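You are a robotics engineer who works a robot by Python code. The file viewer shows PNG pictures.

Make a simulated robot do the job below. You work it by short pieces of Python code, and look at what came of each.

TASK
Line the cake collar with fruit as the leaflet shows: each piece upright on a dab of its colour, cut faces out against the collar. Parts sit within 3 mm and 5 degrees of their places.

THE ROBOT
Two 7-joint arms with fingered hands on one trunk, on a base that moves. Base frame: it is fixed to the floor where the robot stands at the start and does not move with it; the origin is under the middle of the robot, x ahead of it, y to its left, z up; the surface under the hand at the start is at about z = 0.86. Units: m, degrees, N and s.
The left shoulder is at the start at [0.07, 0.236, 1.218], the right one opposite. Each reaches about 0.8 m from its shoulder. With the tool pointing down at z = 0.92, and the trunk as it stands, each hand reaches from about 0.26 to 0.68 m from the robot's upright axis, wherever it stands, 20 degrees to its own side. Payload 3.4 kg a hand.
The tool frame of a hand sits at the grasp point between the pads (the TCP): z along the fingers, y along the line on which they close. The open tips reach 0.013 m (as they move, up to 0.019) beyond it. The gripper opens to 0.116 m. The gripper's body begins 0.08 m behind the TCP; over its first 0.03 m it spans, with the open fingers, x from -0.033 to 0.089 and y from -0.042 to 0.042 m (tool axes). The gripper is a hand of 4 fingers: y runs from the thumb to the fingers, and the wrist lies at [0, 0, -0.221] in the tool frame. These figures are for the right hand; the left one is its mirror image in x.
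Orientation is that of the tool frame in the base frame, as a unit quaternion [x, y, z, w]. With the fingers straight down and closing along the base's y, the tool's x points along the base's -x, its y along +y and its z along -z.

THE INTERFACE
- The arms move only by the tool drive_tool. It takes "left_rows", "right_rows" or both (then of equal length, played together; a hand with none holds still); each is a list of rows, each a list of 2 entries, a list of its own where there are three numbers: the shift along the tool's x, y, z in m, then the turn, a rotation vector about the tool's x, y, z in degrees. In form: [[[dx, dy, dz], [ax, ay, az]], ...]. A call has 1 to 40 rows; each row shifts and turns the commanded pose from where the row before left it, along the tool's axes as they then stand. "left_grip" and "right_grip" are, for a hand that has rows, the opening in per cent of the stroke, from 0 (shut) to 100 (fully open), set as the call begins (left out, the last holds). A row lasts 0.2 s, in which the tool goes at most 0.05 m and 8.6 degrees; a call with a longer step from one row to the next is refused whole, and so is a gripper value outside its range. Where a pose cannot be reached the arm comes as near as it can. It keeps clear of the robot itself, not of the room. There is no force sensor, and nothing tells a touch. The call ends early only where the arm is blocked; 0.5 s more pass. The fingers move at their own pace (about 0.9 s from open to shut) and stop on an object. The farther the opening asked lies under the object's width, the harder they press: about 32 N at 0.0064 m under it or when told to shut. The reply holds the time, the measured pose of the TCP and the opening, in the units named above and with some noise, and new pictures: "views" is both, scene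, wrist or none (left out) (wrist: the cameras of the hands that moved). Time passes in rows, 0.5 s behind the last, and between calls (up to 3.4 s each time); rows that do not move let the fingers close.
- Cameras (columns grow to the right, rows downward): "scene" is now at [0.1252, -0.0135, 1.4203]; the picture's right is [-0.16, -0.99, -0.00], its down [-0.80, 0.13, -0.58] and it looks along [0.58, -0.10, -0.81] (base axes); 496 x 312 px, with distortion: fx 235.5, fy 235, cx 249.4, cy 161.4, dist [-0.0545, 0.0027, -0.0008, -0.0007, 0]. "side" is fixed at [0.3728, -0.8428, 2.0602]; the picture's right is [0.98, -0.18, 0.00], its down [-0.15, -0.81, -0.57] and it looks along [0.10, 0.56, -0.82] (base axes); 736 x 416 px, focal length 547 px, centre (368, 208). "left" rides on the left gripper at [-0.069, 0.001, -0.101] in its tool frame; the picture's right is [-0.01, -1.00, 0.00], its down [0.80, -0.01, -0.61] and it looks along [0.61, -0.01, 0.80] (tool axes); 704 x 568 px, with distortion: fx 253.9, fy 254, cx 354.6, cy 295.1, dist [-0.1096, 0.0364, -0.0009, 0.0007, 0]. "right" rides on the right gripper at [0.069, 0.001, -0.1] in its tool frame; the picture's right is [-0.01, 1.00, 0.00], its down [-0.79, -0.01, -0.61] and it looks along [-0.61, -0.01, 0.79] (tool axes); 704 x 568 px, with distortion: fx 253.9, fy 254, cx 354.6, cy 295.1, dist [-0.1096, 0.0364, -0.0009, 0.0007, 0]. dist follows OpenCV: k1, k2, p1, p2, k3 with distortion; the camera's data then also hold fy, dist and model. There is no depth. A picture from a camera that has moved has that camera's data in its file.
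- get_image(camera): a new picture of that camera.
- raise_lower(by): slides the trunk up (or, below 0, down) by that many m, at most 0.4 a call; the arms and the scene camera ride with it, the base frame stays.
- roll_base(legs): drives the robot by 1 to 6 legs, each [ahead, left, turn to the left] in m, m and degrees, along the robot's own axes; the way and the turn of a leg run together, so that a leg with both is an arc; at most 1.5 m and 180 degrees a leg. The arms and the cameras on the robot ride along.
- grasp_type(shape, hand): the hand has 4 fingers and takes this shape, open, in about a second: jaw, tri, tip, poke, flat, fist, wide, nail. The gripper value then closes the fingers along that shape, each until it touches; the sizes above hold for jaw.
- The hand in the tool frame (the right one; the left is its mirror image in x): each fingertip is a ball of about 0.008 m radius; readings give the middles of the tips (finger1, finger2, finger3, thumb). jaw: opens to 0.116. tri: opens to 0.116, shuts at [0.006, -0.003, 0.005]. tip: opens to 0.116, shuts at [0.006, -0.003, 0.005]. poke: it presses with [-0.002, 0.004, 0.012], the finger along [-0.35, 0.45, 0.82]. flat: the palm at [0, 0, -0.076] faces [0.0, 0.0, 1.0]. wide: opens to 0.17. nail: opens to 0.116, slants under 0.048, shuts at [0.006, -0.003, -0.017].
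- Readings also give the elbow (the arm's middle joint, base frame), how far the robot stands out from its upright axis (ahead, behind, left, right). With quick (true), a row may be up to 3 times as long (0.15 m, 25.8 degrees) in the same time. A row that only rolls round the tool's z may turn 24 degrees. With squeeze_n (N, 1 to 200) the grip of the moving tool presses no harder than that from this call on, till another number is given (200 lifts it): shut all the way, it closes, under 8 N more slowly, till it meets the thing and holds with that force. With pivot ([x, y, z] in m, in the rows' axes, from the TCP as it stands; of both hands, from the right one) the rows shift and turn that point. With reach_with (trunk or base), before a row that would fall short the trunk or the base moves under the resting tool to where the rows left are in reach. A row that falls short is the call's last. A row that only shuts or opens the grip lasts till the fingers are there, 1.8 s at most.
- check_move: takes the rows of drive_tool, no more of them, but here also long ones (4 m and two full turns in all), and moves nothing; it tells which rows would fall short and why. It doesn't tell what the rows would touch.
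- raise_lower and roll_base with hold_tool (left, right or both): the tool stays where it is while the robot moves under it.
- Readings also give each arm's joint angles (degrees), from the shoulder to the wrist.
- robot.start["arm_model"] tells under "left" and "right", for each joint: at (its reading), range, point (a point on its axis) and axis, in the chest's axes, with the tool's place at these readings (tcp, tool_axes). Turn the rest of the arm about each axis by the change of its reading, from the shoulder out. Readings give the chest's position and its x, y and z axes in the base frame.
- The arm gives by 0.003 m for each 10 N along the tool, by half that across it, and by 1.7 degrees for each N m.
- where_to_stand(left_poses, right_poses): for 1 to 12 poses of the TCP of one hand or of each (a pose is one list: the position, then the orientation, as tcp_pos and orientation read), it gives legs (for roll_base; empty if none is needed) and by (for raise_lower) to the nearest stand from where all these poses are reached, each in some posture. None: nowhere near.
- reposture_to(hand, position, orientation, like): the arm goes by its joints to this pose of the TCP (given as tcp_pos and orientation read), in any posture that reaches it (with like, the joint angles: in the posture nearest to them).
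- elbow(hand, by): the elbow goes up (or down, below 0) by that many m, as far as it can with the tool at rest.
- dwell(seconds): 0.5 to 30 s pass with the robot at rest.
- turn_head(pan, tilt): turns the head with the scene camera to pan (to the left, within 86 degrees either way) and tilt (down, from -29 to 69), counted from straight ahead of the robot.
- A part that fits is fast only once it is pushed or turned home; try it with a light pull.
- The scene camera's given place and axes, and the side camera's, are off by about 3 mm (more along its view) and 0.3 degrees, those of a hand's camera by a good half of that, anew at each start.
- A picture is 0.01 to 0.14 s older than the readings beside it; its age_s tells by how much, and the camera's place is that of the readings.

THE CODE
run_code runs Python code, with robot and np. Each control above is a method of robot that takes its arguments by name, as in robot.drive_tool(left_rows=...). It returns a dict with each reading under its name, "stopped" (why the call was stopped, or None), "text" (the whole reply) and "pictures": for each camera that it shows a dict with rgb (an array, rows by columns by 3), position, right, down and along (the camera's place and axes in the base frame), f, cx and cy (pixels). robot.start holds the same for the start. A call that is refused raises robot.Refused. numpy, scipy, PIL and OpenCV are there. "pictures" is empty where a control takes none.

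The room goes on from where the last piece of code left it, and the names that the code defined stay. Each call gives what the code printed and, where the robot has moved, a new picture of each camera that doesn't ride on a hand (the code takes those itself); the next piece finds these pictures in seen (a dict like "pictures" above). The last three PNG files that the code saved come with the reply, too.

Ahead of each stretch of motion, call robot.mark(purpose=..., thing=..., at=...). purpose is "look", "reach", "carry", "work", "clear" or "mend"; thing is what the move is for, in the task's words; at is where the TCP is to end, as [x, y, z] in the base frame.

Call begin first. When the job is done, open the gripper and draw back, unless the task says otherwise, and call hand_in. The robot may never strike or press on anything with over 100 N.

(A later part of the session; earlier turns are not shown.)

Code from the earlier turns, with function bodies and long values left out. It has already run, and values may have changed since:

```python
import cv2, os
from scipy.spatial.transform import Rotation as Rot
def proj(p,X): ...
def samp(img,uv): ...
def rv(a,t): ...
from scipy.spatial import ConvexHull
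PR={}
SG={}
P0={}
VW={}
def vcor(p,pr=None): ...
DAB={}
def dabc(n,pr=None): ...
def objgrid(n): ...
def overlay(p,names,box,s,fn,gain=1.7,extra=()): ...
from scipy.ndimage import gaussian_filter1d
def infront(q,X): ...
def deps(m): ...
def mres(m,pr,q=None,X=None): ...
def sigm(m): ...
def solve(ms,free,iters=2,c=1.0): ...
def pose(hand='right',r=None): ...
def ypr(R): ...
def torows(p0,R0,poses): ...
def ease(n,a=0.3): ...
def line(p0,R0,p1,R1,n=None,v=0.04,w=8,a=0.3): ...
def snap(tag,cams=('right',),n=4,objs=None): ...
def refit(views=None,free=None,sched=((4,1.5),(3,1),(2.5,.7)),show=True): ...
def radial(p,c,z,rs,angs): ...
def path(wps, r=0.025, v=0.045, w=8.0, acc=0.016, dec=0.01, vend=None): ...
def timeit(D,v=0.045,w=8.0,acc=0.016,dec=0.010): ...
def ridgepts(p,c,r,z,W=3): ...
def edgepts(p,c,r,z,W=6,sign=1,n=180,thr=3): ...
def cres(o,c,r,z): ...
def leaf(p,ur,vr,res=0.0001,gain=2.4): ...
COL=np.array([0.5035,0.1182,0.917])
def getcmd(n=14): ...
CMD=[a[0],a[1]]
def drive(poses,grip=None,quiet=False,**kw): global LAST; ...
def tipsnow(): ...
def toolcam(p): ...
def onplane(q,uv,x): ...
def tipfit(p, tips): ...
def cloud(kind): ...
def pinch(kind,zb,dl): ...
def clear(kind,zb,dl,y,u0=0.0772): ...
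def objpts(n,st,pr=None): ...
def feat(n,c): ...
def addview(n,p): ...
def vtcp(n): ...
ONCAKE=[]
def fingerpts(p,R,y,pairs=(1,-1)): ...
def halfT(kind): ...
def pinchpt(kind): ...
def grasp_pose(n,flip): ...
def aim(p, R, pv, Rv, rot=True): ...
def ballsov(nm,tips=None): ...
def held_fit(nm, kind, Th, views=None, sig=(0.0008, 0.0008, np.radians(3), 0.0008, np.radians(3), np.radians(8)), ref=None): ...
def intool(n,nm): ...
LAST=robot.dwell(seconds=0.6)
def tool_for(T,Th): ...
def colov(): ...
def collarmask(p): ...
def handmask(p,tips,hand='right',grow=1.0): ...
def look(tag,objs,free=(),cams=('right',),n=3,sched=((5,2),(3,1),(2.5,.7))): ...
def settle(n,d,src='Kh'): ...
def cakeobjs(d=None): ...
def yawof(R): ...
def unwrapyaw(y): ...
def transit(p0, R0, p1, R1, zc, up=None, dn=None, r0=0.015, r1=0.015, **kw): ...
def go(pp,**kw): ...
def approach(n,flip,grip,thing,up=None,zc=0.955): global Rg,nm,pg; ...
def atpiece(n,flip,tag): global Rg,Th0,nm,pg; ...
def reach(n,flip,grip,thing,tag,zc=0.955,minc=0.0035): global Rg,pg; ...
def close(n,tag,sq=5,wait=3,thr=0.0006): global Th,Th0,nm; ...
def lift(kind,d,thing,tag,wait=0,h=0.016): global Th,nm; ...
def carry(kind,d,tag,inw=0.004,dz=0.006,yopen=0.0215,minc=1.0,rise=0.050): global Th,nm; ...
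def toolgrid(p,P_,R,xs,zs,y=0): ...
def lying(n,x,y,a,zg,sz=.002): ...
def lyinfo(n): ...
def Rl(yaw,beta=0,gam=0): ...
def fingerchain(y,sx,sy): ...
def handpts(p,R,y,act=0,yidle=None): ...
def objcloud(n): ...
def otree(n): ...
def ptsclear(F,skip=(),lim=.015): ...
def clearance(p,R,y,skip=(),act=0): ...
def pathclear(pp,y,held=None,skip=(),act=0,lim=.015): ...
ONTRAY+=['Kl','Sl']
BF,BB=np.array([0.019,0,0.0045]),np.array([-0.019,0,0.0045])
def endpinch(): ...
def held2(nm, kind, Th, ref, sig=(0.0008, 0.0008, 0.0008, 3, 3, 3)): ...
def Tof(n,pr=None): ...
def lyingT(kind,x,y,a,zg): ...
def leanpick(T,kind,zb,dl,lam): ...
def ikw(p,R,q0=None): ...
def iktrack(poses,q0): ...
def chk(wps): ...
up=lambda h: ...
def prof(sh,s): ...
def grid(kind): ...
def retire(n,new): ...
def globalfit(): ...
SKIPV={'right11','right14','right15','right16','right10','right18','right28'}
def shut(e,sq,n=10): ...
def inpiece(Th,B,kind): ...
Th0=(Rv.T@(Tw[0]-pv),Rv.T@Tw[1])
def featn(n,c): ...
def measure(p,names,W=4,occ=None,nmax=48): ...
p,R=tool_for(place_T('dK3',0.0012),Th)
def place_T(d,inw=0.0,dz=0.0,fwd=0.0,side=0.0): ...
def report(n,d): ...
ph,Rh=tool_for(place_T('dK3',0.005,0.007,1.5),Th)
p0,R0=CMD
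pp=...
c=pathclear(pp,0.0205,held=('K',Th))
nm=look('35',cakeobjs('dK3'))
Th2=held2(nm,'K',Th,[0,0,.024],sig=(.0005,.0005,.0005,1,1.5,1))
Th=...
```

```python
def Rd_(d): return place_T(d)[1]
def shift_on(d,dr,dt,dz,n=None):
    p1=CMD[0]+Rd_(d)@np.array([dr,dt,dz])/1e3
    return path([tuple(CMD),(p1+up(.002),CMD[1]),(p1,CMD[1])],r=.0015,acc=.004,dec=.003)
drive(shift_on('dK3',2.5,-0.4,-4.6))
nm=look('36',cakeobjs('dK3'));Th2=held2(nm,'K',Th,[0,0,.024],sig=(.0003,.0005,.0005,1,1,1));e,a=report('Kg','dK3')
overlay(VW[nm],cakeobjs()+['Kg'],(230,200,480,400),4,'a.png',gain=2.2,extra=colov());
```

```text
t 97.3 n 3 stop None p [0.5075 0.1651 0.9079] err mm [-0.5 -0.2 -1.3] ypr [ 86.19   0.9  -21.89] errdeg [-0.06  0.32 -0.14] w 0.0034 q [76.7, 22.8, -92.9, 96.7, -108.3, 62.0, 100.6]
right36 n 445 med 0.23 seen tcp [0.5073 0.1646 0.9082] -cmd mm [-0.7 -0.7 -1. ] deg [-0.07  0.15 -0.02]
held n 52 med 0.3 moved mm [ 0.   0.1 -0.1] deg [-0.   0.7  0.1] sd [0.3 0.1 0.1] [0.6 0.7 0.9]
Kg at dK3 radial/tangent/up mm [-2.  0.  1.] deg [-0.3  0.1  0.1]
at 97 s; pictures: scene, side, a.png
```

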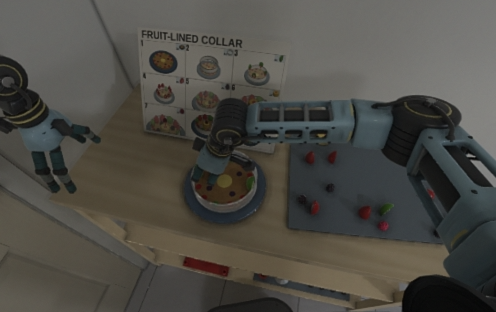

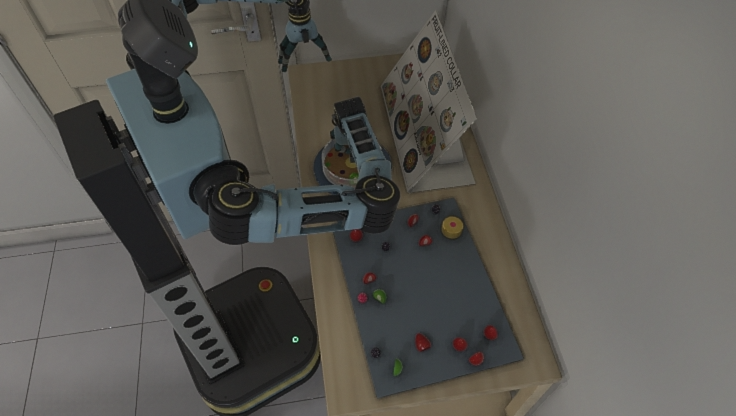

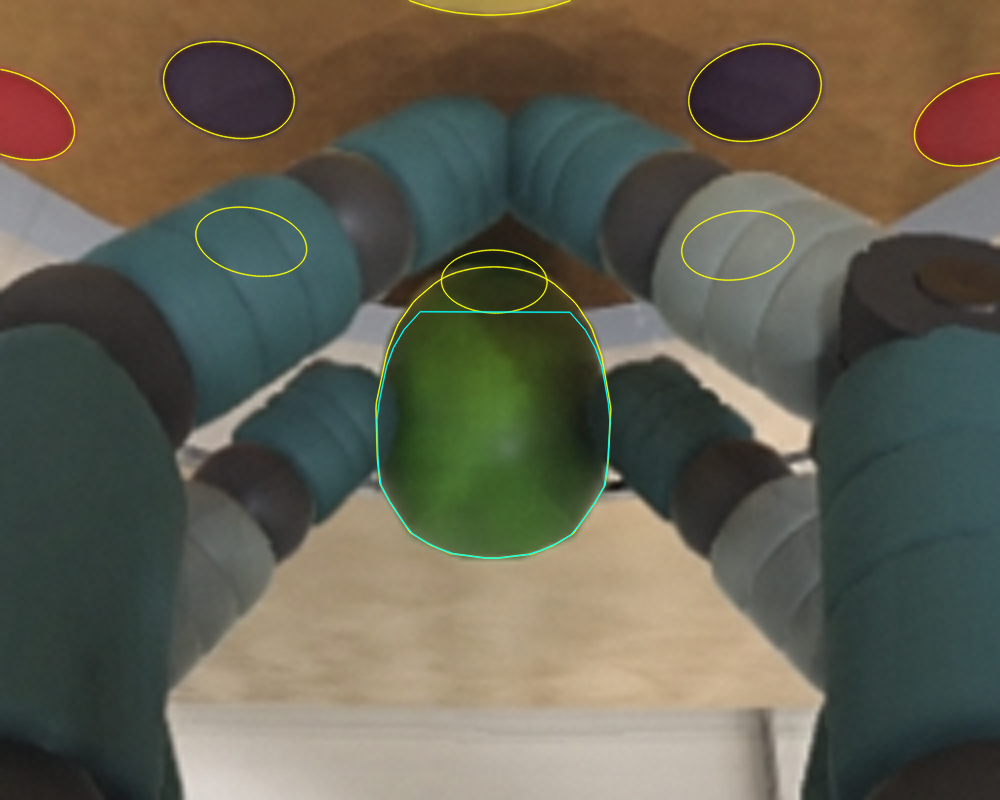

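```python
p1=CMD[0]+Rd_('dK3')@np.array([1.4,0,-0.3])/1e3
drive([(p1,CMD[1])])
robot.mark(purpose='clear',thing='kiwi half',at=[float(x) for x in p1+up(.035)])
drive([(p1,CMD[1])],grip=28,squeeze_n=200);print(LAST['right_fingertips'])
nm=look('37',cakeobjs('dK3'));Th2=held2(nm,'K',Th,[0,0,.024],sig=(.001,.001,.001,1,1,2));report('Kg','dK3')
n_=settle('K','dK3','Kg');VW[nm]['objs'].append(n_);refit([nm],['v_'+nm,n_]);report(n_,'dK3')
overlay(VW[nm],cakeobjs(),(230,200,480,400),4,'a.png',gain=2.2,extra=colov());
```

```text
t 98.1 n 1 stop None p [0.5083 0.1655 0.9085] err mm [ 0.2 -1.2 -0.4] ypr [ 86.19   0.9  -21.89] errdeg [-0.06  0.32 -0.14] w 0.0034 q [76.7, 22.6, -92.9, 96.4, -108.3, 62.0, 100.5]
t 99.6 n 1 stop None p [0.5081 0.1654 0.9082] err mm [ 0.  -1.3 -0.7] ypr [ 86.19   0.9  -21.89] errdeg [-0.06  0.32 -0.14] w 0.0343 q [76.7, 22.6, -92.9, 96.4, -108.3, 62.0, 100.5]
[[0.0186, 0.0283, 0.0044], [-0.0192, 0.0236, 0.005], [-0.0188, -0.0252, 0.0039], [0.0189, -0.0231, 0.0045]]
right37 n 423 med 0.25 seen tcp [0.5077 0.1657 0.908 ] -cmd mm [-0.4 -1.  -0.9] deg [-0.05  0.16 -0.02]
held n 65 med 0.33 moved mm [ 1.7 -0.5 -1.2] deg [-0.1  0.9  0.3] sd [0.5 0.2 0.2] [0.5 0.8 1.5]
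Kg at dK3 radial/tangent/up mm [ 0.7 -0.9 -0.3] deg [-0.4  0.3  0.3]
right37 458 0.25 | 
Kp3 at dK3 radial/tangent/up mm [ 0.4 -0.8 -0.1] deg [-0.   0.   0.6]
at 100 s; pictures: scene, side, a.png
```

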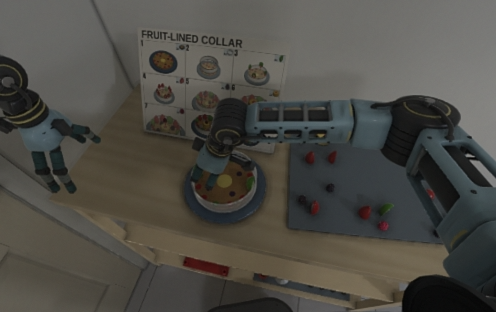

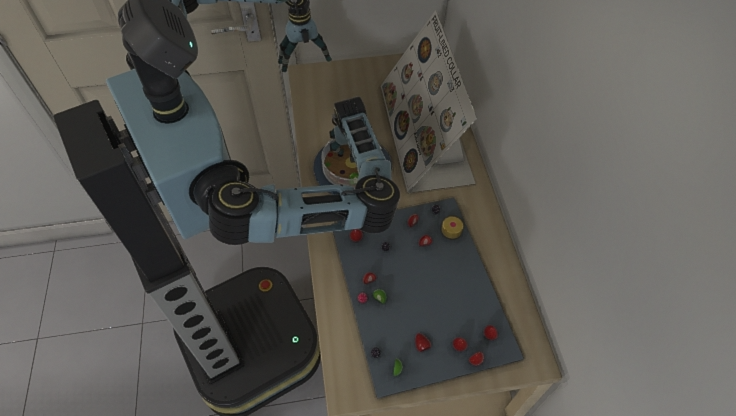

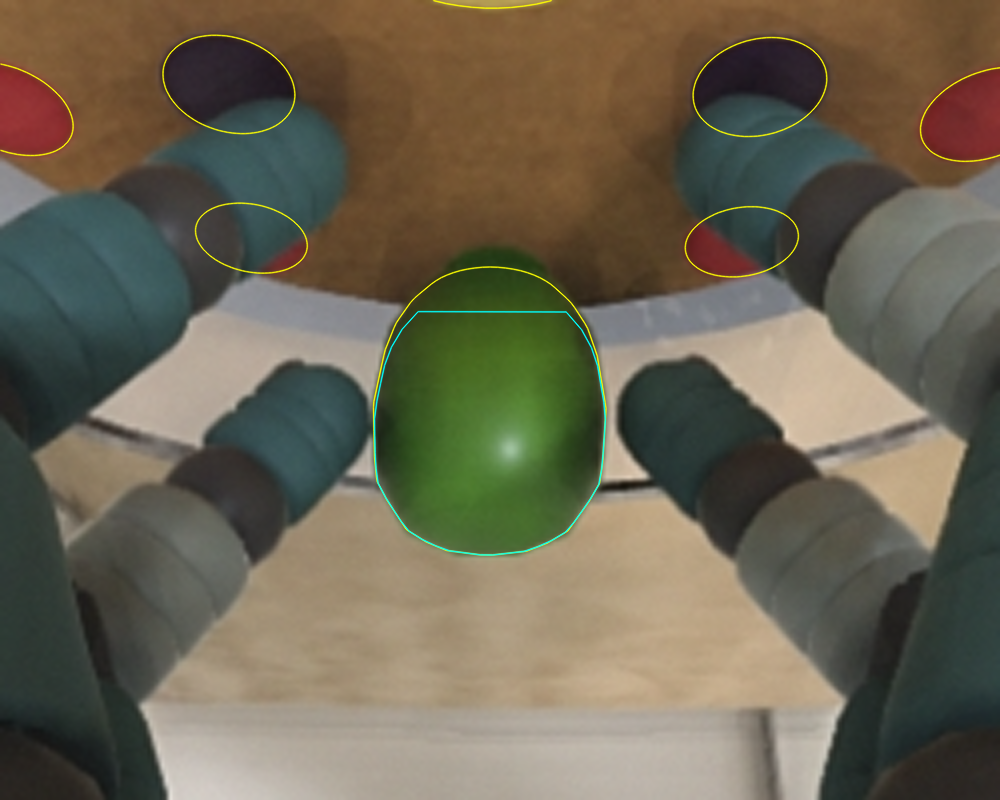

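```python
def kgrasp(n,flip,zb=0.024,dl=0.0078,lean=12):
    t,Rp=Tof(n);R=Rl(np.degrees(PR[n][2])+180*flip,lean if flip else -lean)
    return t+Rp@[halfT('K')-dl,0,zb]-R@BF,R
def safe(pp,y,minc=3.0,skip0=0,allow=(),**kw):
    sv=list(CMD)
    if skip0: CMD[:]=pp[skip0-1]
    try: c=pathclear(pp[skip0:],y,**kw)
    finally: CMD[:]=sv
    print('rows',len(pp),'clear',c)
    bad={k:v for k,v in c.items() if v<(dict(allow).get(k,minc))}
    assert not bad,bad
def leave(d,inw=.004,h=.036):
    p0,R0=CMD;u=Rd_(d)[:,0]
    return path([(p0,R0),(p0-u*inw*.6+up(.008),R0),(p0-u*inw+up(h),R0)],r=.004,acc=.008,dec=.03)
pp=leave('dK3');safe(pp,0.0243,allow={'collar':-1.5,'Kp3':0.3,'sponge':1})
drive(pp)
nm=look('38',cakeobjs(),ONCAKE);report('Kp3','dK3');report('Kp9','dK9')
overlay(VW[nm],cakeobjs(),(130,20,580,400),2.8,'b.png',gain=1.7,extra=colov())
pg,Rg=kgrasp('K1',1);print(clearance(pg,Rg,0.0289,act=1))
pp=transit(*CMD,pg,Rg,0.955,r0=.01,r1=.02,acc=.016,dec=.007);safe(pp,0.0289);print(chk(pp))
```

```text
rows 4 clear {'collar': -1.4, 'Kp3': 1.0, 'sponge': 3.5}
t 101.0 n 4 stop None p [0.5075 0.1644 0.9446] err mm [-0.3  1.7 -0.3] ypr [ 86.16   1.06 -21.89] errdeg [-0.07  0.16 -0.17] w 0.033 q [80.7, 23.8, -91.2, 99.2, -104.6, 65.0, 101.2]
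right38 n 516 med 0.18 seen tcp [0.5073 0.1631 0.9445] -cmd mm [-0.5  0.4 -0.4] deg [-0.03  0.12 -0.06]
Kp3 at dK3 radial/tangent/up mm [ 0.1 -0.8 -0.1] deg [0.  0.  0.8]
Kp9 at dK9 radial/tangent/up mm [-2.1  0.3  0.3] deg [ 0.  0. -0.]
{'S4': 1.4, 'K1': 5.5, 'tray': 8.1, 'R': 12.5}
rows 16 clear {'S4': 1.4, 'K1': 5.5, 'tray': 8.1, 'R': 12.5}
Traceback (most recent call last):
  File "code70", line 21, in <module>
    pp=transit(*CMD,pg,Rg,0.955,r0=.01,r1=.02,acc=.016,dec=.007);safe(pp,0.0289);print(chk(pp))
                                                                 ~~~~^^^^^^^^^^^
  File "code70", line 12, in safe
    assert not bad,bad
           ^^^^^^^
AssertionError: {'S4': 1.4}
at 101 s; pictures: scene, side, b.png
```

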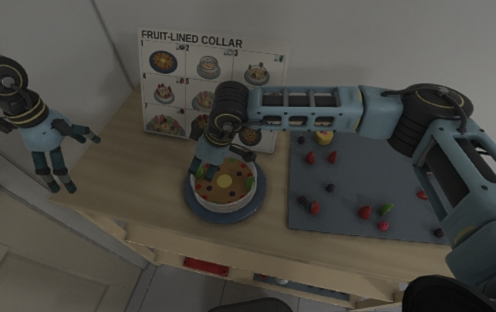

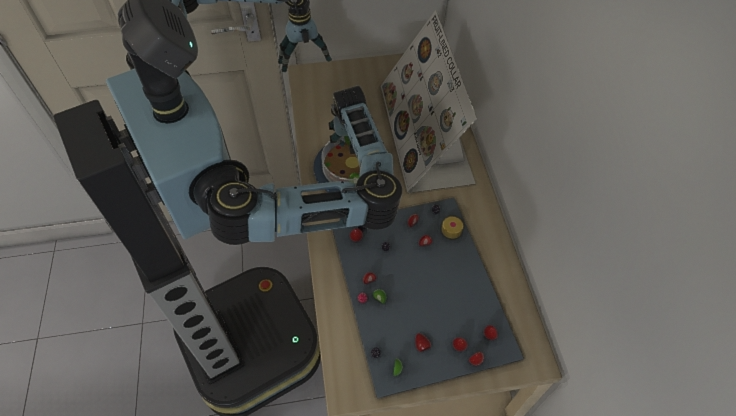

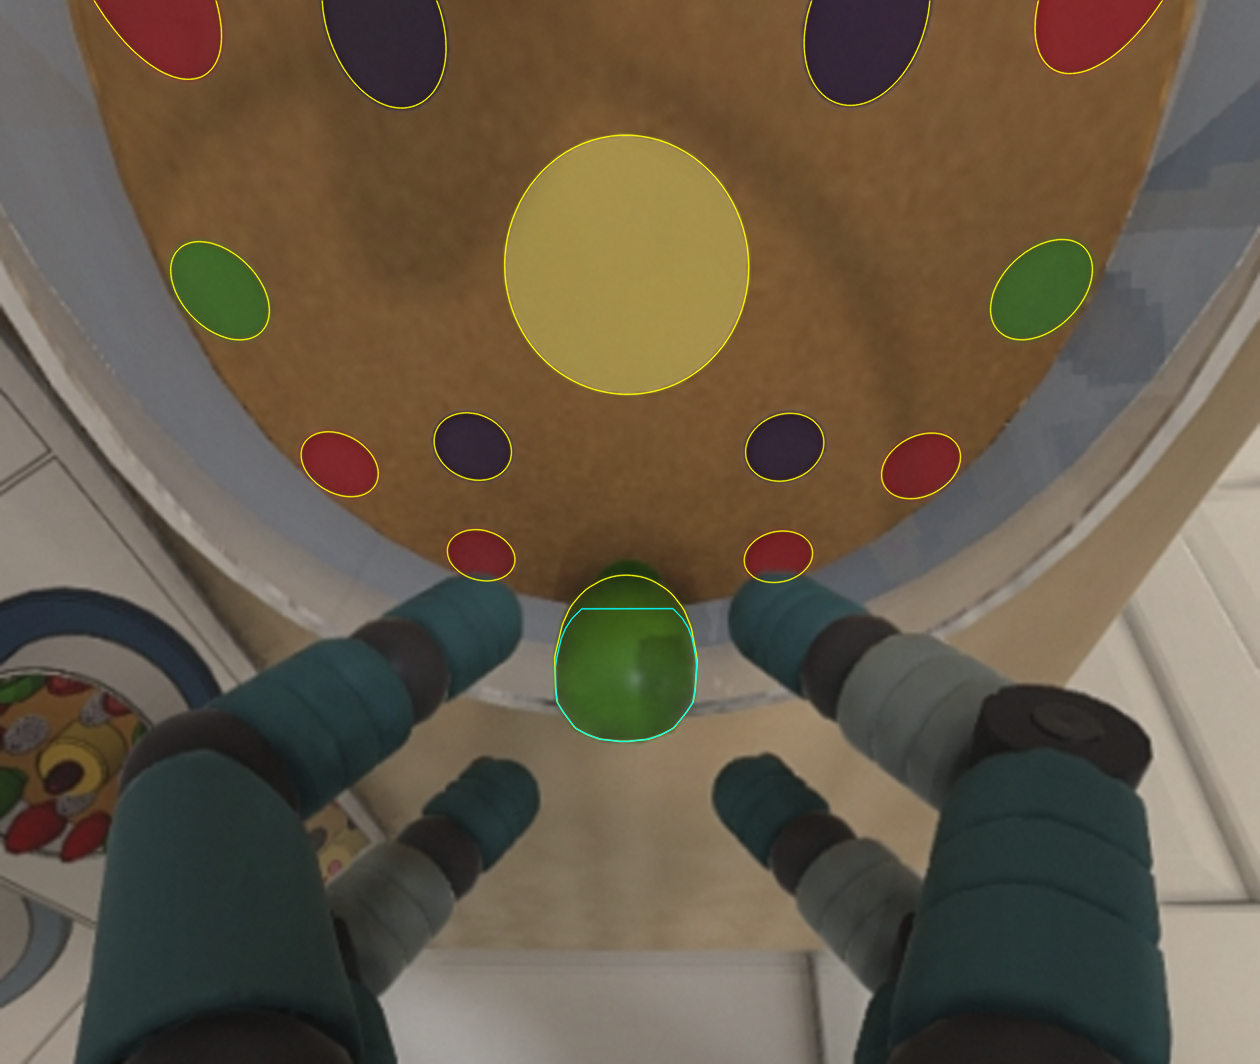

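```python
def fixp(n):
    vs=[v for v in VW if n in VW[v]['objs'] and v not in SKIPV]
    refit(vs,[n],sched=((5,2),(3,1),(2.5,.7)),show=False);P0[n][:3]=PR[n][:3];SG[n][:3]=[.002,.002,.05]
VW['right20']['objs'].append('Kp9')
fixp('Kp9');fixp('Kp3');report('Kp9','dK9');report('Kp3','dK3')
def kgrasp(n,flip,zb=0.024,dl=0.0078,lean=12,B=BF):
    t,Rp=Tof(n);R=Rl(np.degrees(PR[n][2])+180*flip,lean if flip else -lean)
    return t+Rp@[halfT('K')-dl,0,zb]-R@B,R
for n in ['K1','K3']:
  for flip in (0,1):
    for B,act in ((BF,1),(BB,-1)):
        p,R=kgrasp(n,flip,B=B);print(n,flip,act,round(yawof(R)%360),[clearance(p,R,y,act=act) for y in (0.0272,0.0289)])
```

```text
Kp9 at dK9 radial/tangent/up mm [0.1 0.3 0.4] deg [-0.   0.   1.8]
Kp3 at dK3 radial/tangent/up mm [ 0.2 -0.8 -0.1] deg [-0.   0.   1.3]
K1 0 1 223 [{'K1': 3.9, 'R': 6.1, 'S4': 7.1}, {'K1': 5.5, 'R': 5.6, 'S4': 6.6}]
K1 0 -1 223 [{'S4': 2.5, 'K1': 3.9, 'tray': 8.1, 'R': 12.8}, {'S4': 1.4, 'K1': 5.5, 'tray': 8.1, 'R': 12.5}]
K1 1 1 43 [{'S4': 2.5, 'K1': 3.9, 'tray': 8.1, 'R': 12.8}, {'S4': 1.4, 'K1': 5.5, 'tray': 8.1, 'R': 12.5}]
K1 1 -1 43 [{'K1': 3.9, 'R': 6.1, 'S4': 7.1}, {'K1': 5.5, 'R': 5.6, 'S4': 6.6}]
K3 0 1 161 [{'K3': 3.9, 'B4': 5.3}, {'B4': 5.2, 'K3': 5.5}]
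K3 0 -1 161 [{'K3': 3.9, 'tray': 8.1}, {'K3': 5.5, 'tray': 8.1}]
K3 1 1 341 [{'K3': 3.9, 'tray': 8.1}, {'K3': 5.5, 'tray': 8.1}]
K3 1 -1 341 [{'K3': 3.9, 'B4': 5.3}, {'B4': 5.2, 'K3': 5.5}]
at 101 s; pictures: none, as the robot has not moved
```

```python
def goto_pick(n,gf,grip,thing,tag,B,zc=0.955,minc=3.5,allow=()):
    global pg,Rg,nm,e
    pg,Rg=gf();y=0.008+0.058*grip/100
    pp=transit(*CMD,pg,Rg,zc,r0=.01,r1=.02,acc=.016,dec=.006);safe(pp,y,minc,allow=allow)
    c=clearance(pg,Rg,y,act=int(np.sign(B[0])));assert all(v>=dict(allow).get(k,minc) for k,v in c.items()),c
    robot.mark(purpose='reach',thing=thing,at=[float(x) for x in pg])
    go(pp,grip=grip)
    atpick(n,gf,tag,B)
def atpick(n,gf,tag,B):
    global pg,Rg,nm,e
    nm=look(tag,ONTRAY);old=PR[n].copy()
    vs=[v for v in VW if n in VW[v]['objs'] and v not in SKIPV and v.startswith('right')][-6:]
    refit(vs,[n,'v_'+nm],sched=((3,1),(2.5,.7)),show=False)
    pg,Rg=gf();pv,Rv=vtcp(nm);e=pg+Rg@B-pv-Rv@B;t,Rp=Tof(n)
    print(n,'refit by',np.round((PR[n]-old)[:3]*[1e3,1e3,57.3],1),'ball in piece',np.round(Rp.T@(pv+Rv@B-t)*1e3-[halfT(n[0])*1e3 if n[0] in 'SK' else 0,0,0],1),'e',np.round(e*1e3,1),'rot',np.round(Rot.from_matrix(Rg.T@Rv).as_rotvec(degrees=True),1))
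    overlay(VW[nm],ONTRAY,(200,150,510,400),3.5,'a.png',gain=1.8,extra=ballsov(nm))
gf=lambda:kgrasp('K1',1,B=BB)
goto_pick('K1',gf,36,'kiwi half','39',BB)
```

```text
rows 17 clear {'K1': 5.5, 'R': 5.6, 'S4': 6.6}
t 105.6 n 17 stop None p [ 0.4941 -0.3059  0.9012] err mm [2.6 0.2 0.4] ypr [43.68 -0.09 11.96] errdeg [0.09 0.04 0.22] w 0.0417 q [73.9, 94.3, -94.8, 126.0, -99.4, 84.3, 99.9]
right39 n 175 med 0.25 seen tcp [ 0.4929 -0.3066  0.9013] -cmd mm [ 1.5 -0.5  0.5] deg [0.06 0.2  0.27]
K1 refit by [-0.1  0.1 -0. ] ball in piece [-8.5  1.3 24.6] e [-1.4  0.5 -0.6] rot [-0.1  0.1 -0.3]
at 106 s; pictures: scene, side, a.png
```

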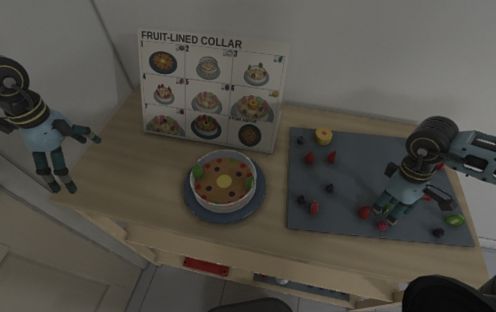

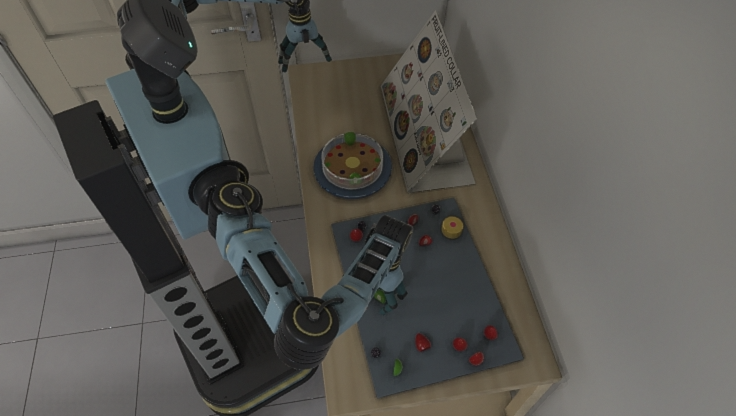

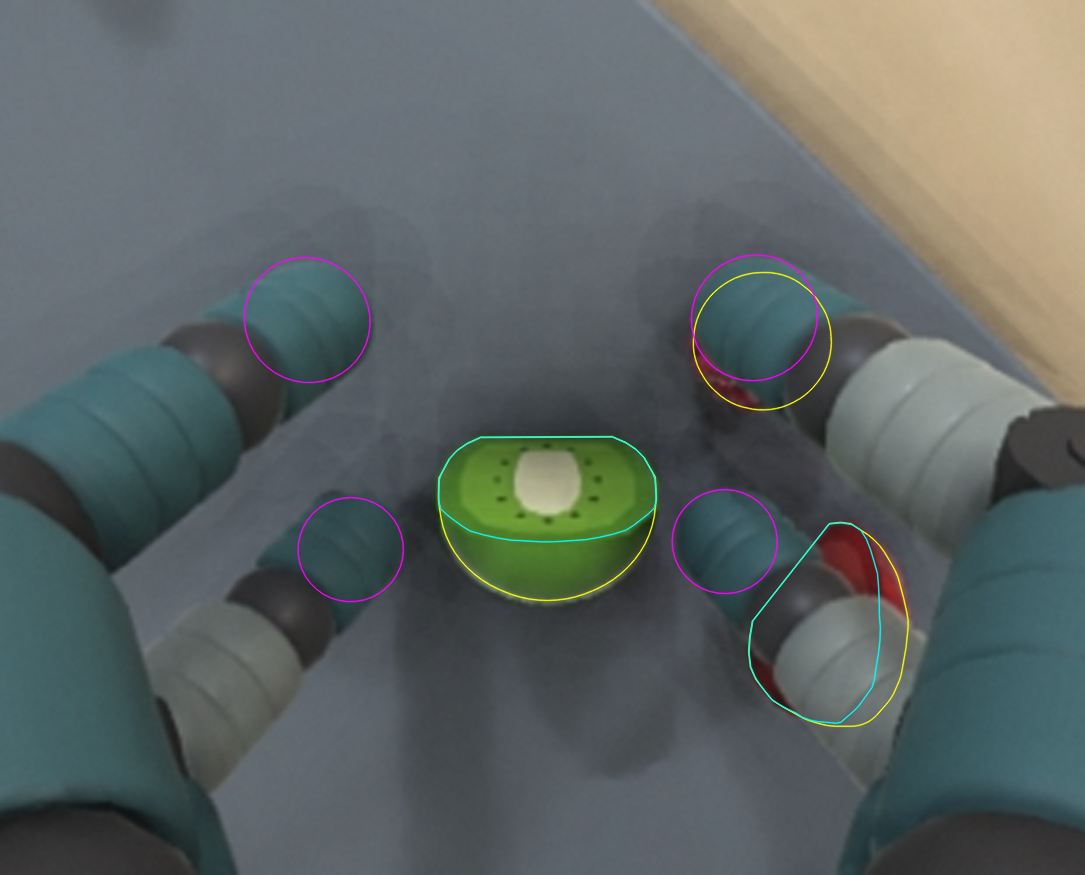

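```python
def grab(n,tag,B,ref,sq=3,rows=10,sig=(.0008,.0008,.0002,1,2,2)):
    global Th,nm,Th0
    shut(e,sq,rows);ONTRAY.remove(n);Tw=Tof(n)
    nm=look(tag,ONTRAY);pv,Rv=vtcp(nm);Th0=(Rv.T@(Tw[0]-pv),Rv.T@Tw[1])
    Th=held2(nm,n[0],Th0,ref,sig=sig);print('ball in piece before',np.round(Th0[1].T@(B-Th0[0])*1e3,1),'now',np.round(Th[1].T@(B-Th[0])*1e3,1),'face at',round(halfT(n[0])*1e3,1) if n[0] in 'SK' else '')
    overlay(VW[nm],ONTRAY+[n[0]+'g'],(230,170,480,380),4,'a.png',gain=1.9)
grab('K1','40',BB,[0,0,.024])
```

```text
t 108.0 n 10 stop None p [ 0.4916 -0.3074  0.8996] err mm [ 1.5 -1.7 -0.6] ypr [43.67 -0.2  11.92] errdeg [0.2  0.08 0.21] w 0.006 q [73.8, 94.6, -94.8, 126.4, -99.5, 84.2, 100.0]
[[0.0185, 0.0083, 0.0045], [-0.0192, 0.0206, 0.0033], [-0.0184, -0.022, 0.0039], [0.0195, -0.0044, 0.0052]]
right40 n 130 med 0.29 seen tcp [ 0.4909 -0.307   0.9002] -cmd mm [ 0.8 -1.4  0. ] deg [0.   0.15 0.32]
held n 64 med 0.22 moved mm [0.7 0.8 0. ] deg [0.1 1.2 0.2] sd [0.1 0.1 0.2] [0.8 0.3 0.5]
ball in piece before [ 1.7  0.3 23.4] now [ 1.  -0.6 23.4] face at 8.4
at 108 s; pictures: scene, side, a.png
```

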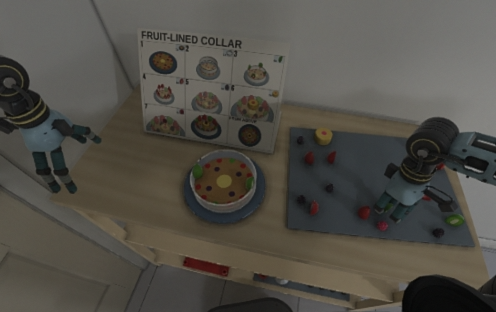

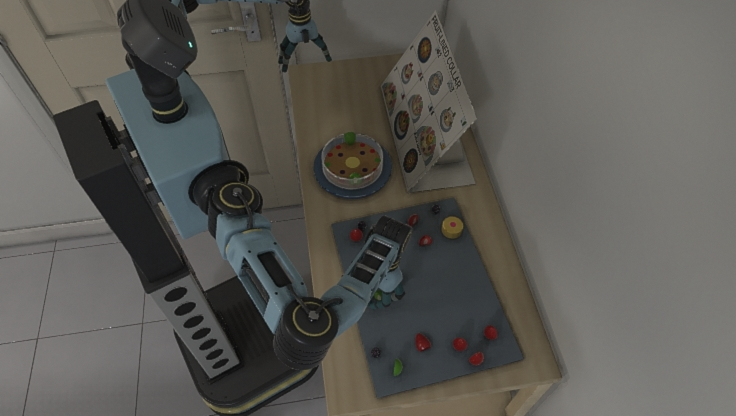

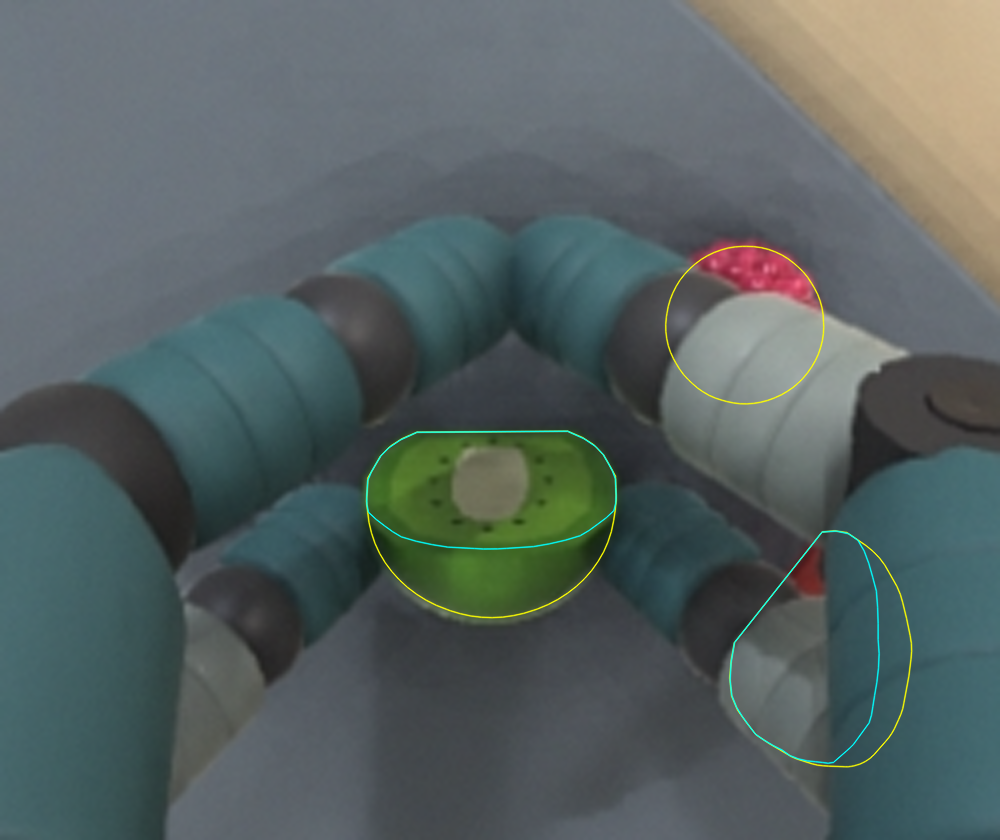

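```python
def carry(kind,d,thing,tag,y,ref,inw=0.005,dz=0.006,rise=0.055,minc=2.5,sig=(.0005,.0005,.0004,1,1.5,1.5),allow=(),lift=0.0):
    global Th,nm
    ph,Rh=tool_for(place_T(d,inw,dz),Th)
    pp=transit(*CMD,ph,Rh,ph[2]-dz+rise,r0=.02,r1=.012,acc=.010,dec=.006)
    safe(pp,y,minc,held=(kind,Th),allow=dict({'*tray':-1},**dict(allow)).items())
    robot.mark(purpose='carry',thing=thing,at=[float(x) for x in ph-up(dz)])
    go(pp);print(LAST['right_fingertips'])
    nm=look(tag,cakeobjs(d));T2=held2(nm,kind,Th,ref,sig=sig)
    if T2 is not None: Th=T2;r_=report(kind+'g',d)
    overlay(VW[nm],cakeobjs()+[kind+'g'],(200,130,510,420),3.5,'a.png',gain=1.9,extra=colov())
carry('K','dK0','kiwi half','41',0.0215,[0,0,.024])
```

```text
rows 25 clear {'*tray': 1.7, 'collar': 2.3, '*collar': 4.8, '*sponge': 5.8, 'R': 9.0, '*table': 9.2, 'S4': 9.4}
Traceback (most recent call last):
  File "code74", line 12, in <module>
    carry('K','dK0','kiwi half','41',0.0215,[0,0,.024])
    ~~~~~^^^^^^^^^^^^^^^^^^^^^^^^^^^^^^^^^^^^^^^^^^^^^^
  File "code74", line 6, in carry
    safe(pp,y,minc,held=(kind,Th),allow=dict({'*tray':-1},**dict(allow)).items())
    ~~~~^^^^^^^^^^^^^^^^^^^^^^^^^^^^^^^^^^^^^^^^^^^^^^^^^^^^^^^^^^^^^^^^^^^^^^^^^
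  File "code70", line 12, in safe
    assert not bad,bad
           ^^^^^^^
AssertionError: {'collar': 2.3}
at 108 s; pictures: none, as the robot has not moved
```

```python
carry('K','dK0','kiwi half','41',0.0215,[0,0,.024],inw=0.0058,minc=2.3)
```

```text
rows 25 clear {'*tray': 1.7, 'collar': 3.1, '*collar': 5.5, '*sponge': 5.8, 'R': 9.0, '*table': 9.2, 'S4': 9.4}
t 114.1 n 25 stop None p [0.5854 0.1124 0.924 ] err mm [-0.6  1.4 -0.5] ypr [176.24  -0.6   13.35] errdeg [-0.35  0.03 -0.1 ] w 0.0054 q [84.4, 15.4, -96.4, 83.1, -107.9, 82.8, 4.4]
[[0.0187, 0.0093, 0.0048], [-0.0187, 0.0212, 0.0051], [-0.0184, -0.022, 0.0039], [0.0195, -0.0044, 0.0052]]
right41 n 133 med 0.07 seen tcp [0.5854 0.1115 0.9239] -cmd mm [-0.7  0.5 -0.5] deg [-0.26 -0.01  0.06]
held n 33 med 0.29 moved mm [ 0.1 -0.   0.1] deg [ 0.  -1.5  0.1] sd [0.2 0.2 0.3] [0.9 1.2 1. ]
Kg at dK0 radial/tangent/up mm [-5.7  0.3  5.6] deg [-0.3 -1.5  0.2]
at 114 s; pictures: scene, side, a.png
```

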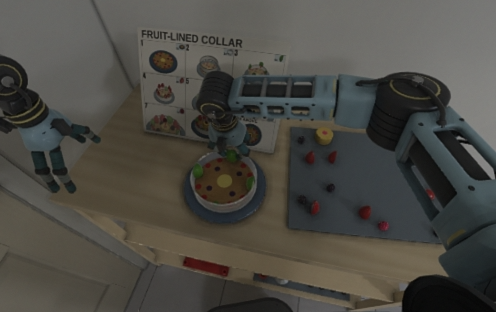

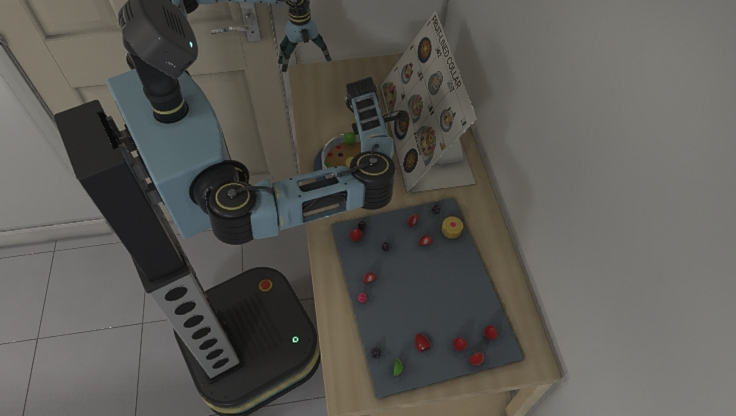

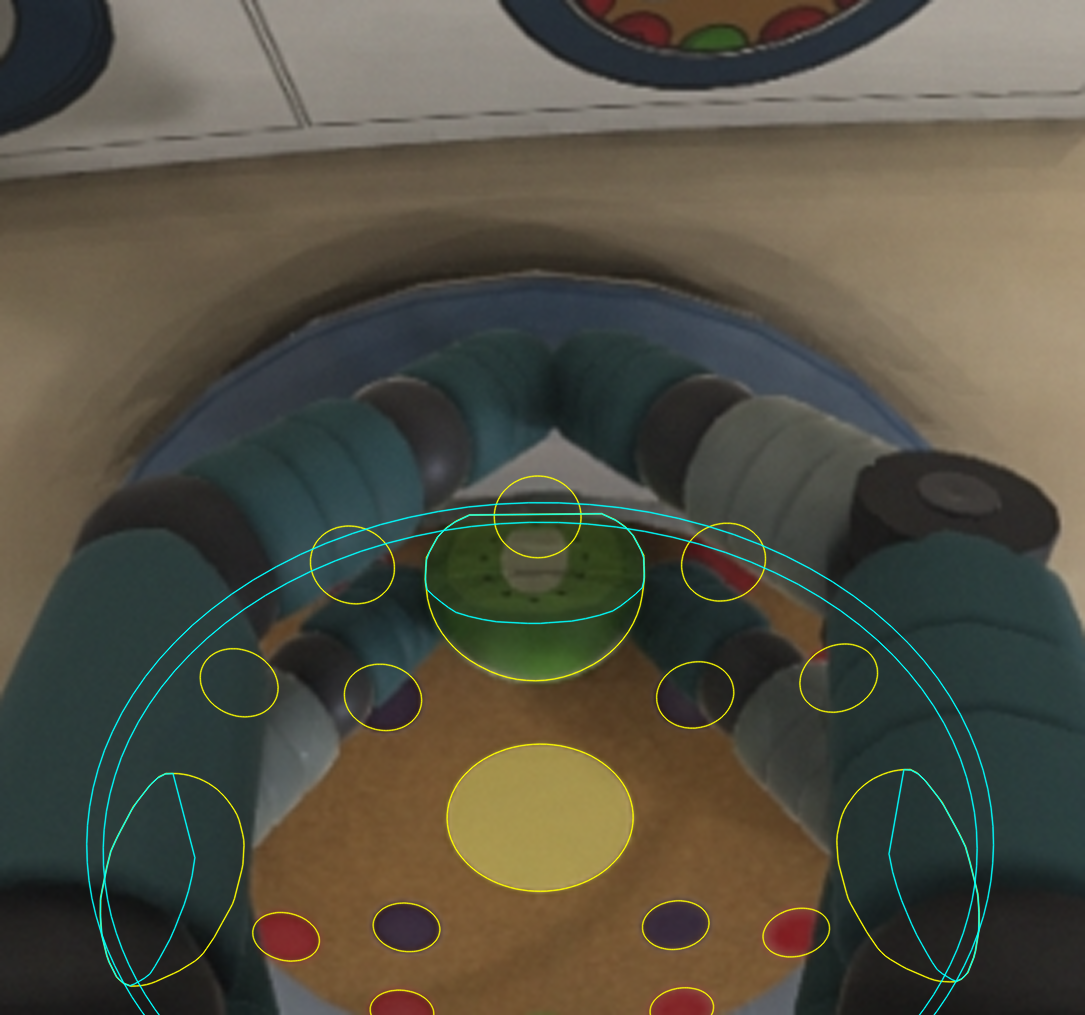

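```python
for dr in (3.7,4.2,4.7):
    p1=CMD[0]+Rd_('dK0')@np.array([dr,-.3,-4.7])/1e3
    print(dr,[clearance(p1+[-.0007,.0005,-.0005],CMD[1],y,act=-1) for y in (0.0215,0.0242)])
print(inpiece(Th,BB,'K'),COL)
```

```text
3.7 [{'collar': 0.3}, {'collar': -0.6}]
4.2 [{'collar': -0.2}, {'collar': -1.0}]
4.7 [{'collar': -0.6}, {'collar': -1.5}]
[-7.6 -0.6 23.3] [0.5035 0.117  0.917 ]
at 114 s; pictures: none, as the robot has not moved
```

```python
pp=shift_on('dK0',4.5,-.3,-4.8)
drive(pp)
nm=look('42',cakeobjs('dK0'));T2=held2(nm,'K',Th,[0,0,.024],sig=(.0005,.0005,.0004,1,1.5,1.5));Th=T2;report('Kg','dK0')
print(LAST['right_fingertips'])
overlay(VW[nm],cakeobjs()+['Kg'],(270,200,440,360),6,'a.png',gain=1.9,extra=colov())
```

```text
t 115.1 n 3 stop None p [0.5907 0.111  0.919 ] err mm [ 0.2  0.6 -0.7] ypr [176.24  -0.6   13.35] errdeg [-0.35  0.03 -0.1 ] w 0.0054 q [84.0, 15.4, -96.6, 82.1, -108.2, 82.1, 3.6]
right42 n 128 med 0.05 seen tcp [0.5902 0.1102 0.9191] -cmd mm [-0.3 -0.2 -0.6] deg [-0.31  0.06  0.01]
held n 26 med 0.24 moved mm [-0.  0. -0.] deg [ 0.  -0.1 -0.1] sd [0.3 0.2 0.4] [1.  1.4 1.4]
Kg at dK0 radial/tangent/up mm [-0.8 -0.7  0.7] deg [-0.3 -1.6  0.1]
[[0.0187, 0.0093, 0.0048], [-0.0187, 0.0212, 0.0051], [-0.0184, -0.022, 0.0039], [0.0195, -0.0044, 0.0052]]
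at 115 s; pictures: scene, side, a.png
```

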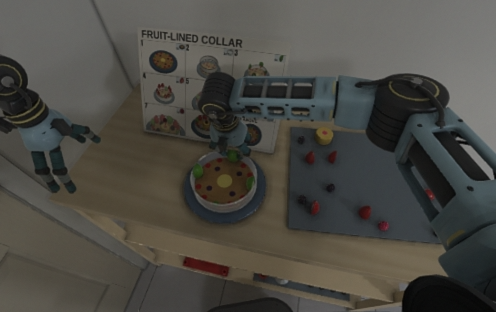

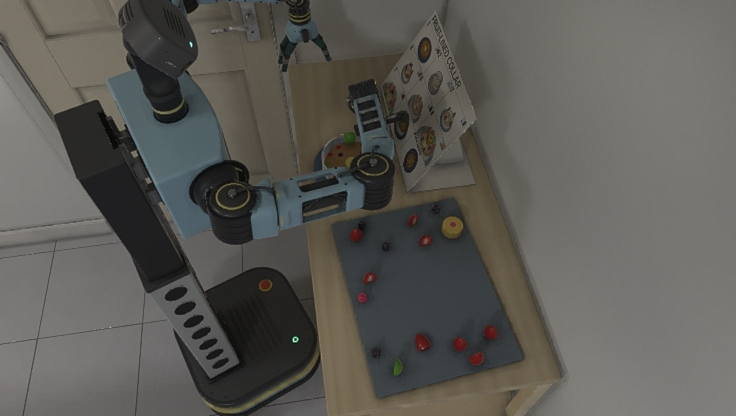

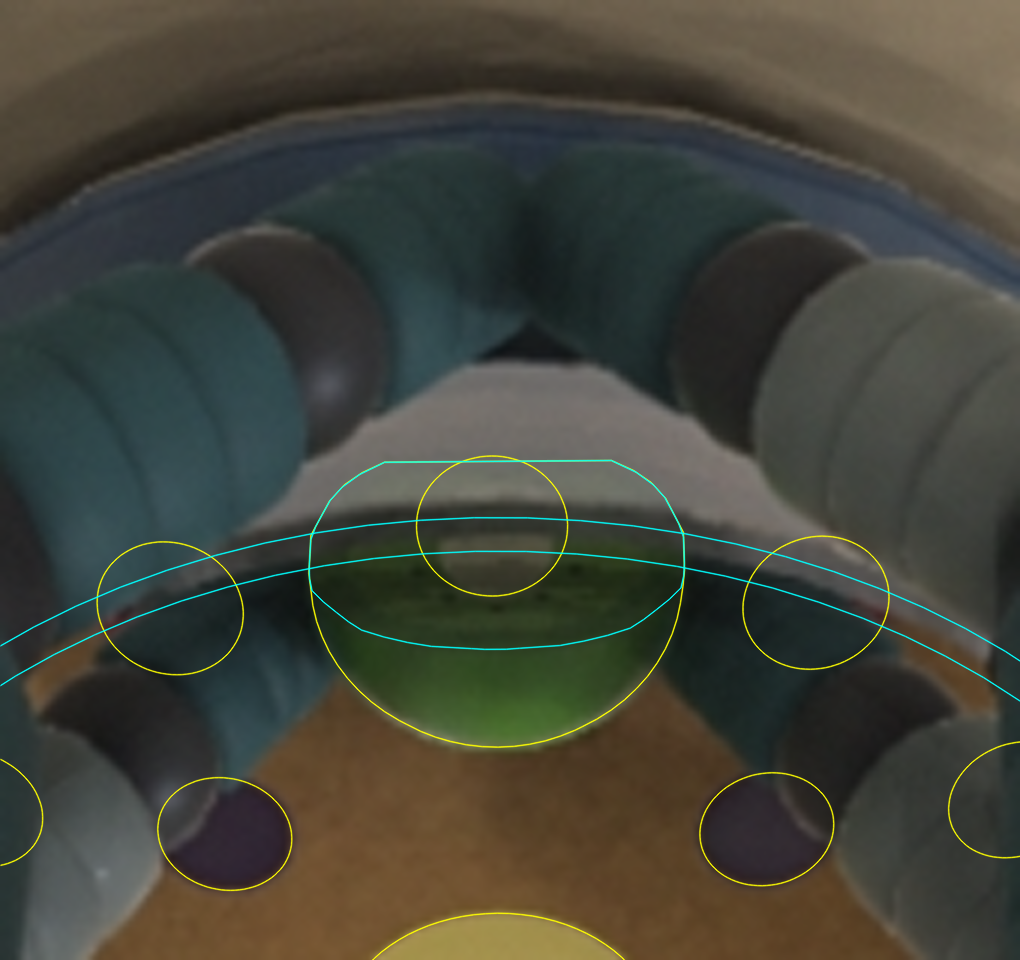

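```python
pl=leave('dK0')
robot.mark(purpose='clear',thing='kiwi half',at=[float(x) for x in pl[-1][0]])
drive([tuple(CMD)],grip=28,squeeze_n=200);print(LAST['right_fingertips'])
nn=settle('K','dK0',src='Kg')
drive(pl)
nm=look('43',cakeobjs(),free=[nn]);report(nn,'dK0')
overlay(VW[nm],cakeobjs(),(230,170,480,400),4,'a.png',gain=1.9,extra=colov())
snap('43',('left',),objs=cakeobjs());overlay(VW['left43'],cakeobjs(),(275,330,465,450),5,'b.png',gain=1.9,extra=colov())
```

```text
t 116.1 n 1 stop None p [0.5907 0.1108 0.9193] err mm [ 0.2  0.4 -0.4] ypr [176.24  -0.6   13.35] errdeg [-0.35  0.03 -0.1 ] w 0.0325 q [84.0, 15.5, -96.6, 82.2, -108.2, 82.1, 3.6]
[[0.0192, 0.0249, 0.0043], [-0.0197, 0.0245, 0.004], [-0.0194, -0.0242, 0.0042], [0.0185, -0.024, 0.0041]]
t 117.5 n 4 stop None p [0.5866 0.1116 0.9566] err mm [0.1 0.9 0.9] ypr [176.25  -0.48  13.34] errdeg [-0.24  0.02 -0.08] w 0.033 q [87.2, 16.2, -94.3, 84.4, -105.5, 85.9, 3.8]
right43 n 258 med 0.09 seen tcp [0.5867 0.1105 0.9556] -cmd mm [ 0.2 -0.1 -0.1] deg [-0.19  0.1   0.  ]
Kp0 at dK0 radial/tangent/up mm [-0.7 -1.5  0. ] deg [-0.  -0.  -0.5]
at 117 s; pictures: scene, side, a.png, b.png
```

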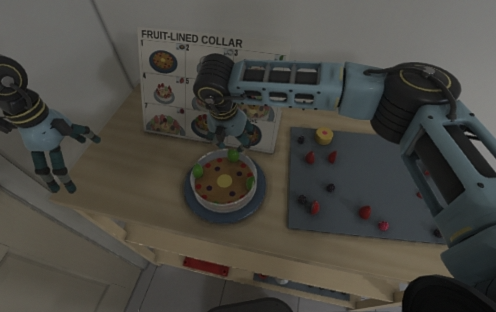

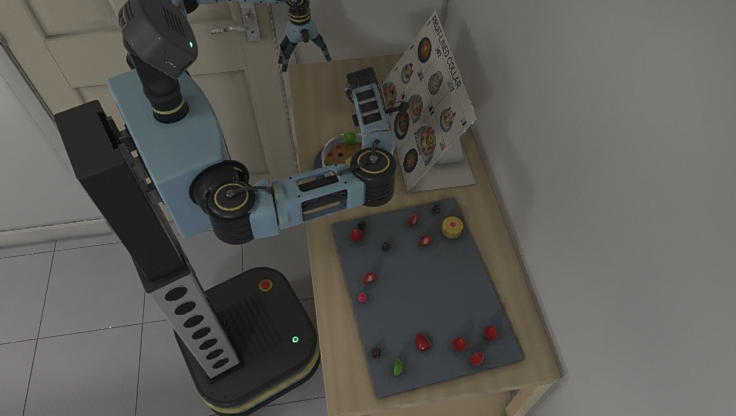

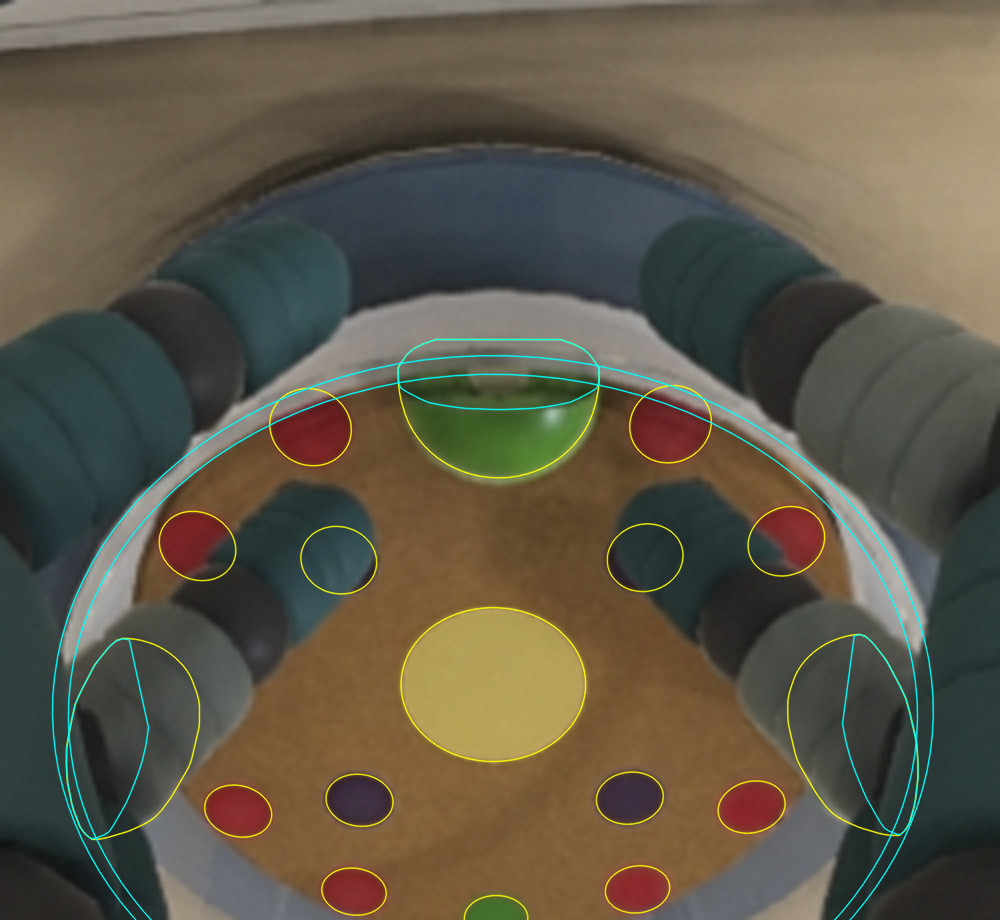

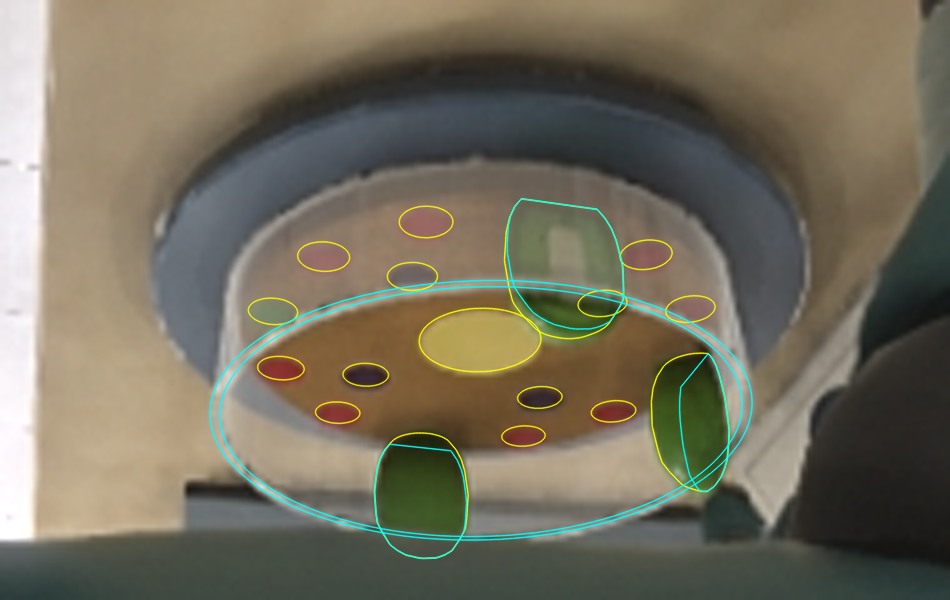

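```python
fixp('Kp0');report('Kp0','dK0')
for B in (BB,BF):
  for lean in (12,8):
    pg,Rg=kgrasp('K3',0,zb=.024,dl=.0074,lean=lean,B=B);t,Rp=Tof('K3');Tq=(Rg.T@(t-pg),Rg.T@Rp)
    ph,Rh=tool_for(place_T('dK6',.001,0),Tq)
    print(B[0],lean,ypr(Rg),clearance(pg,Rg,.031,act=int(np.sign(B[0]))),'|',ypr(Rh),clearance(ph,Rh,.0242,act=int(np.sign(B[0]))))
print(PR['K3'],PR['B4'])
```

```text
Kp0 at dK0 radial/tangent/up mm [-0.7 -1.7  0. ] deg [-0.   0.  -0.2]
-0.019 12 [161.07  -0.   -12.  ] {'K3': 7.4, 'tray': 8.1} | [176.17  -0.   -12.  ] {'collar': 0.3, 'sponge': 7.9}
-0.019 8 [161.07  -0.    -8.  ] {'K3': 7.4, 'tray': 10.7} | [176.17  -0.    -8.  ] {'collar': -0.1, 'sponge': 10.5}
0.019 12 [161.07  -0.   -12.  ] {'B4': 5.0, 'K3': 7.4} | [176.17  -0.   -12.  ] {'collar': 0.3}
0.019 8 [161.07  -0.    -8.  ] {'B4': 3.0, 'K3': 7.4} | [176.17  -0.    -8.  ] {'collar': -0.1}
[ 0.508  -0.4693  2.8111] [ 0.4672 -0.4245 -0.    ]
at 117 s; pictures: none, as the robot has not moved
```

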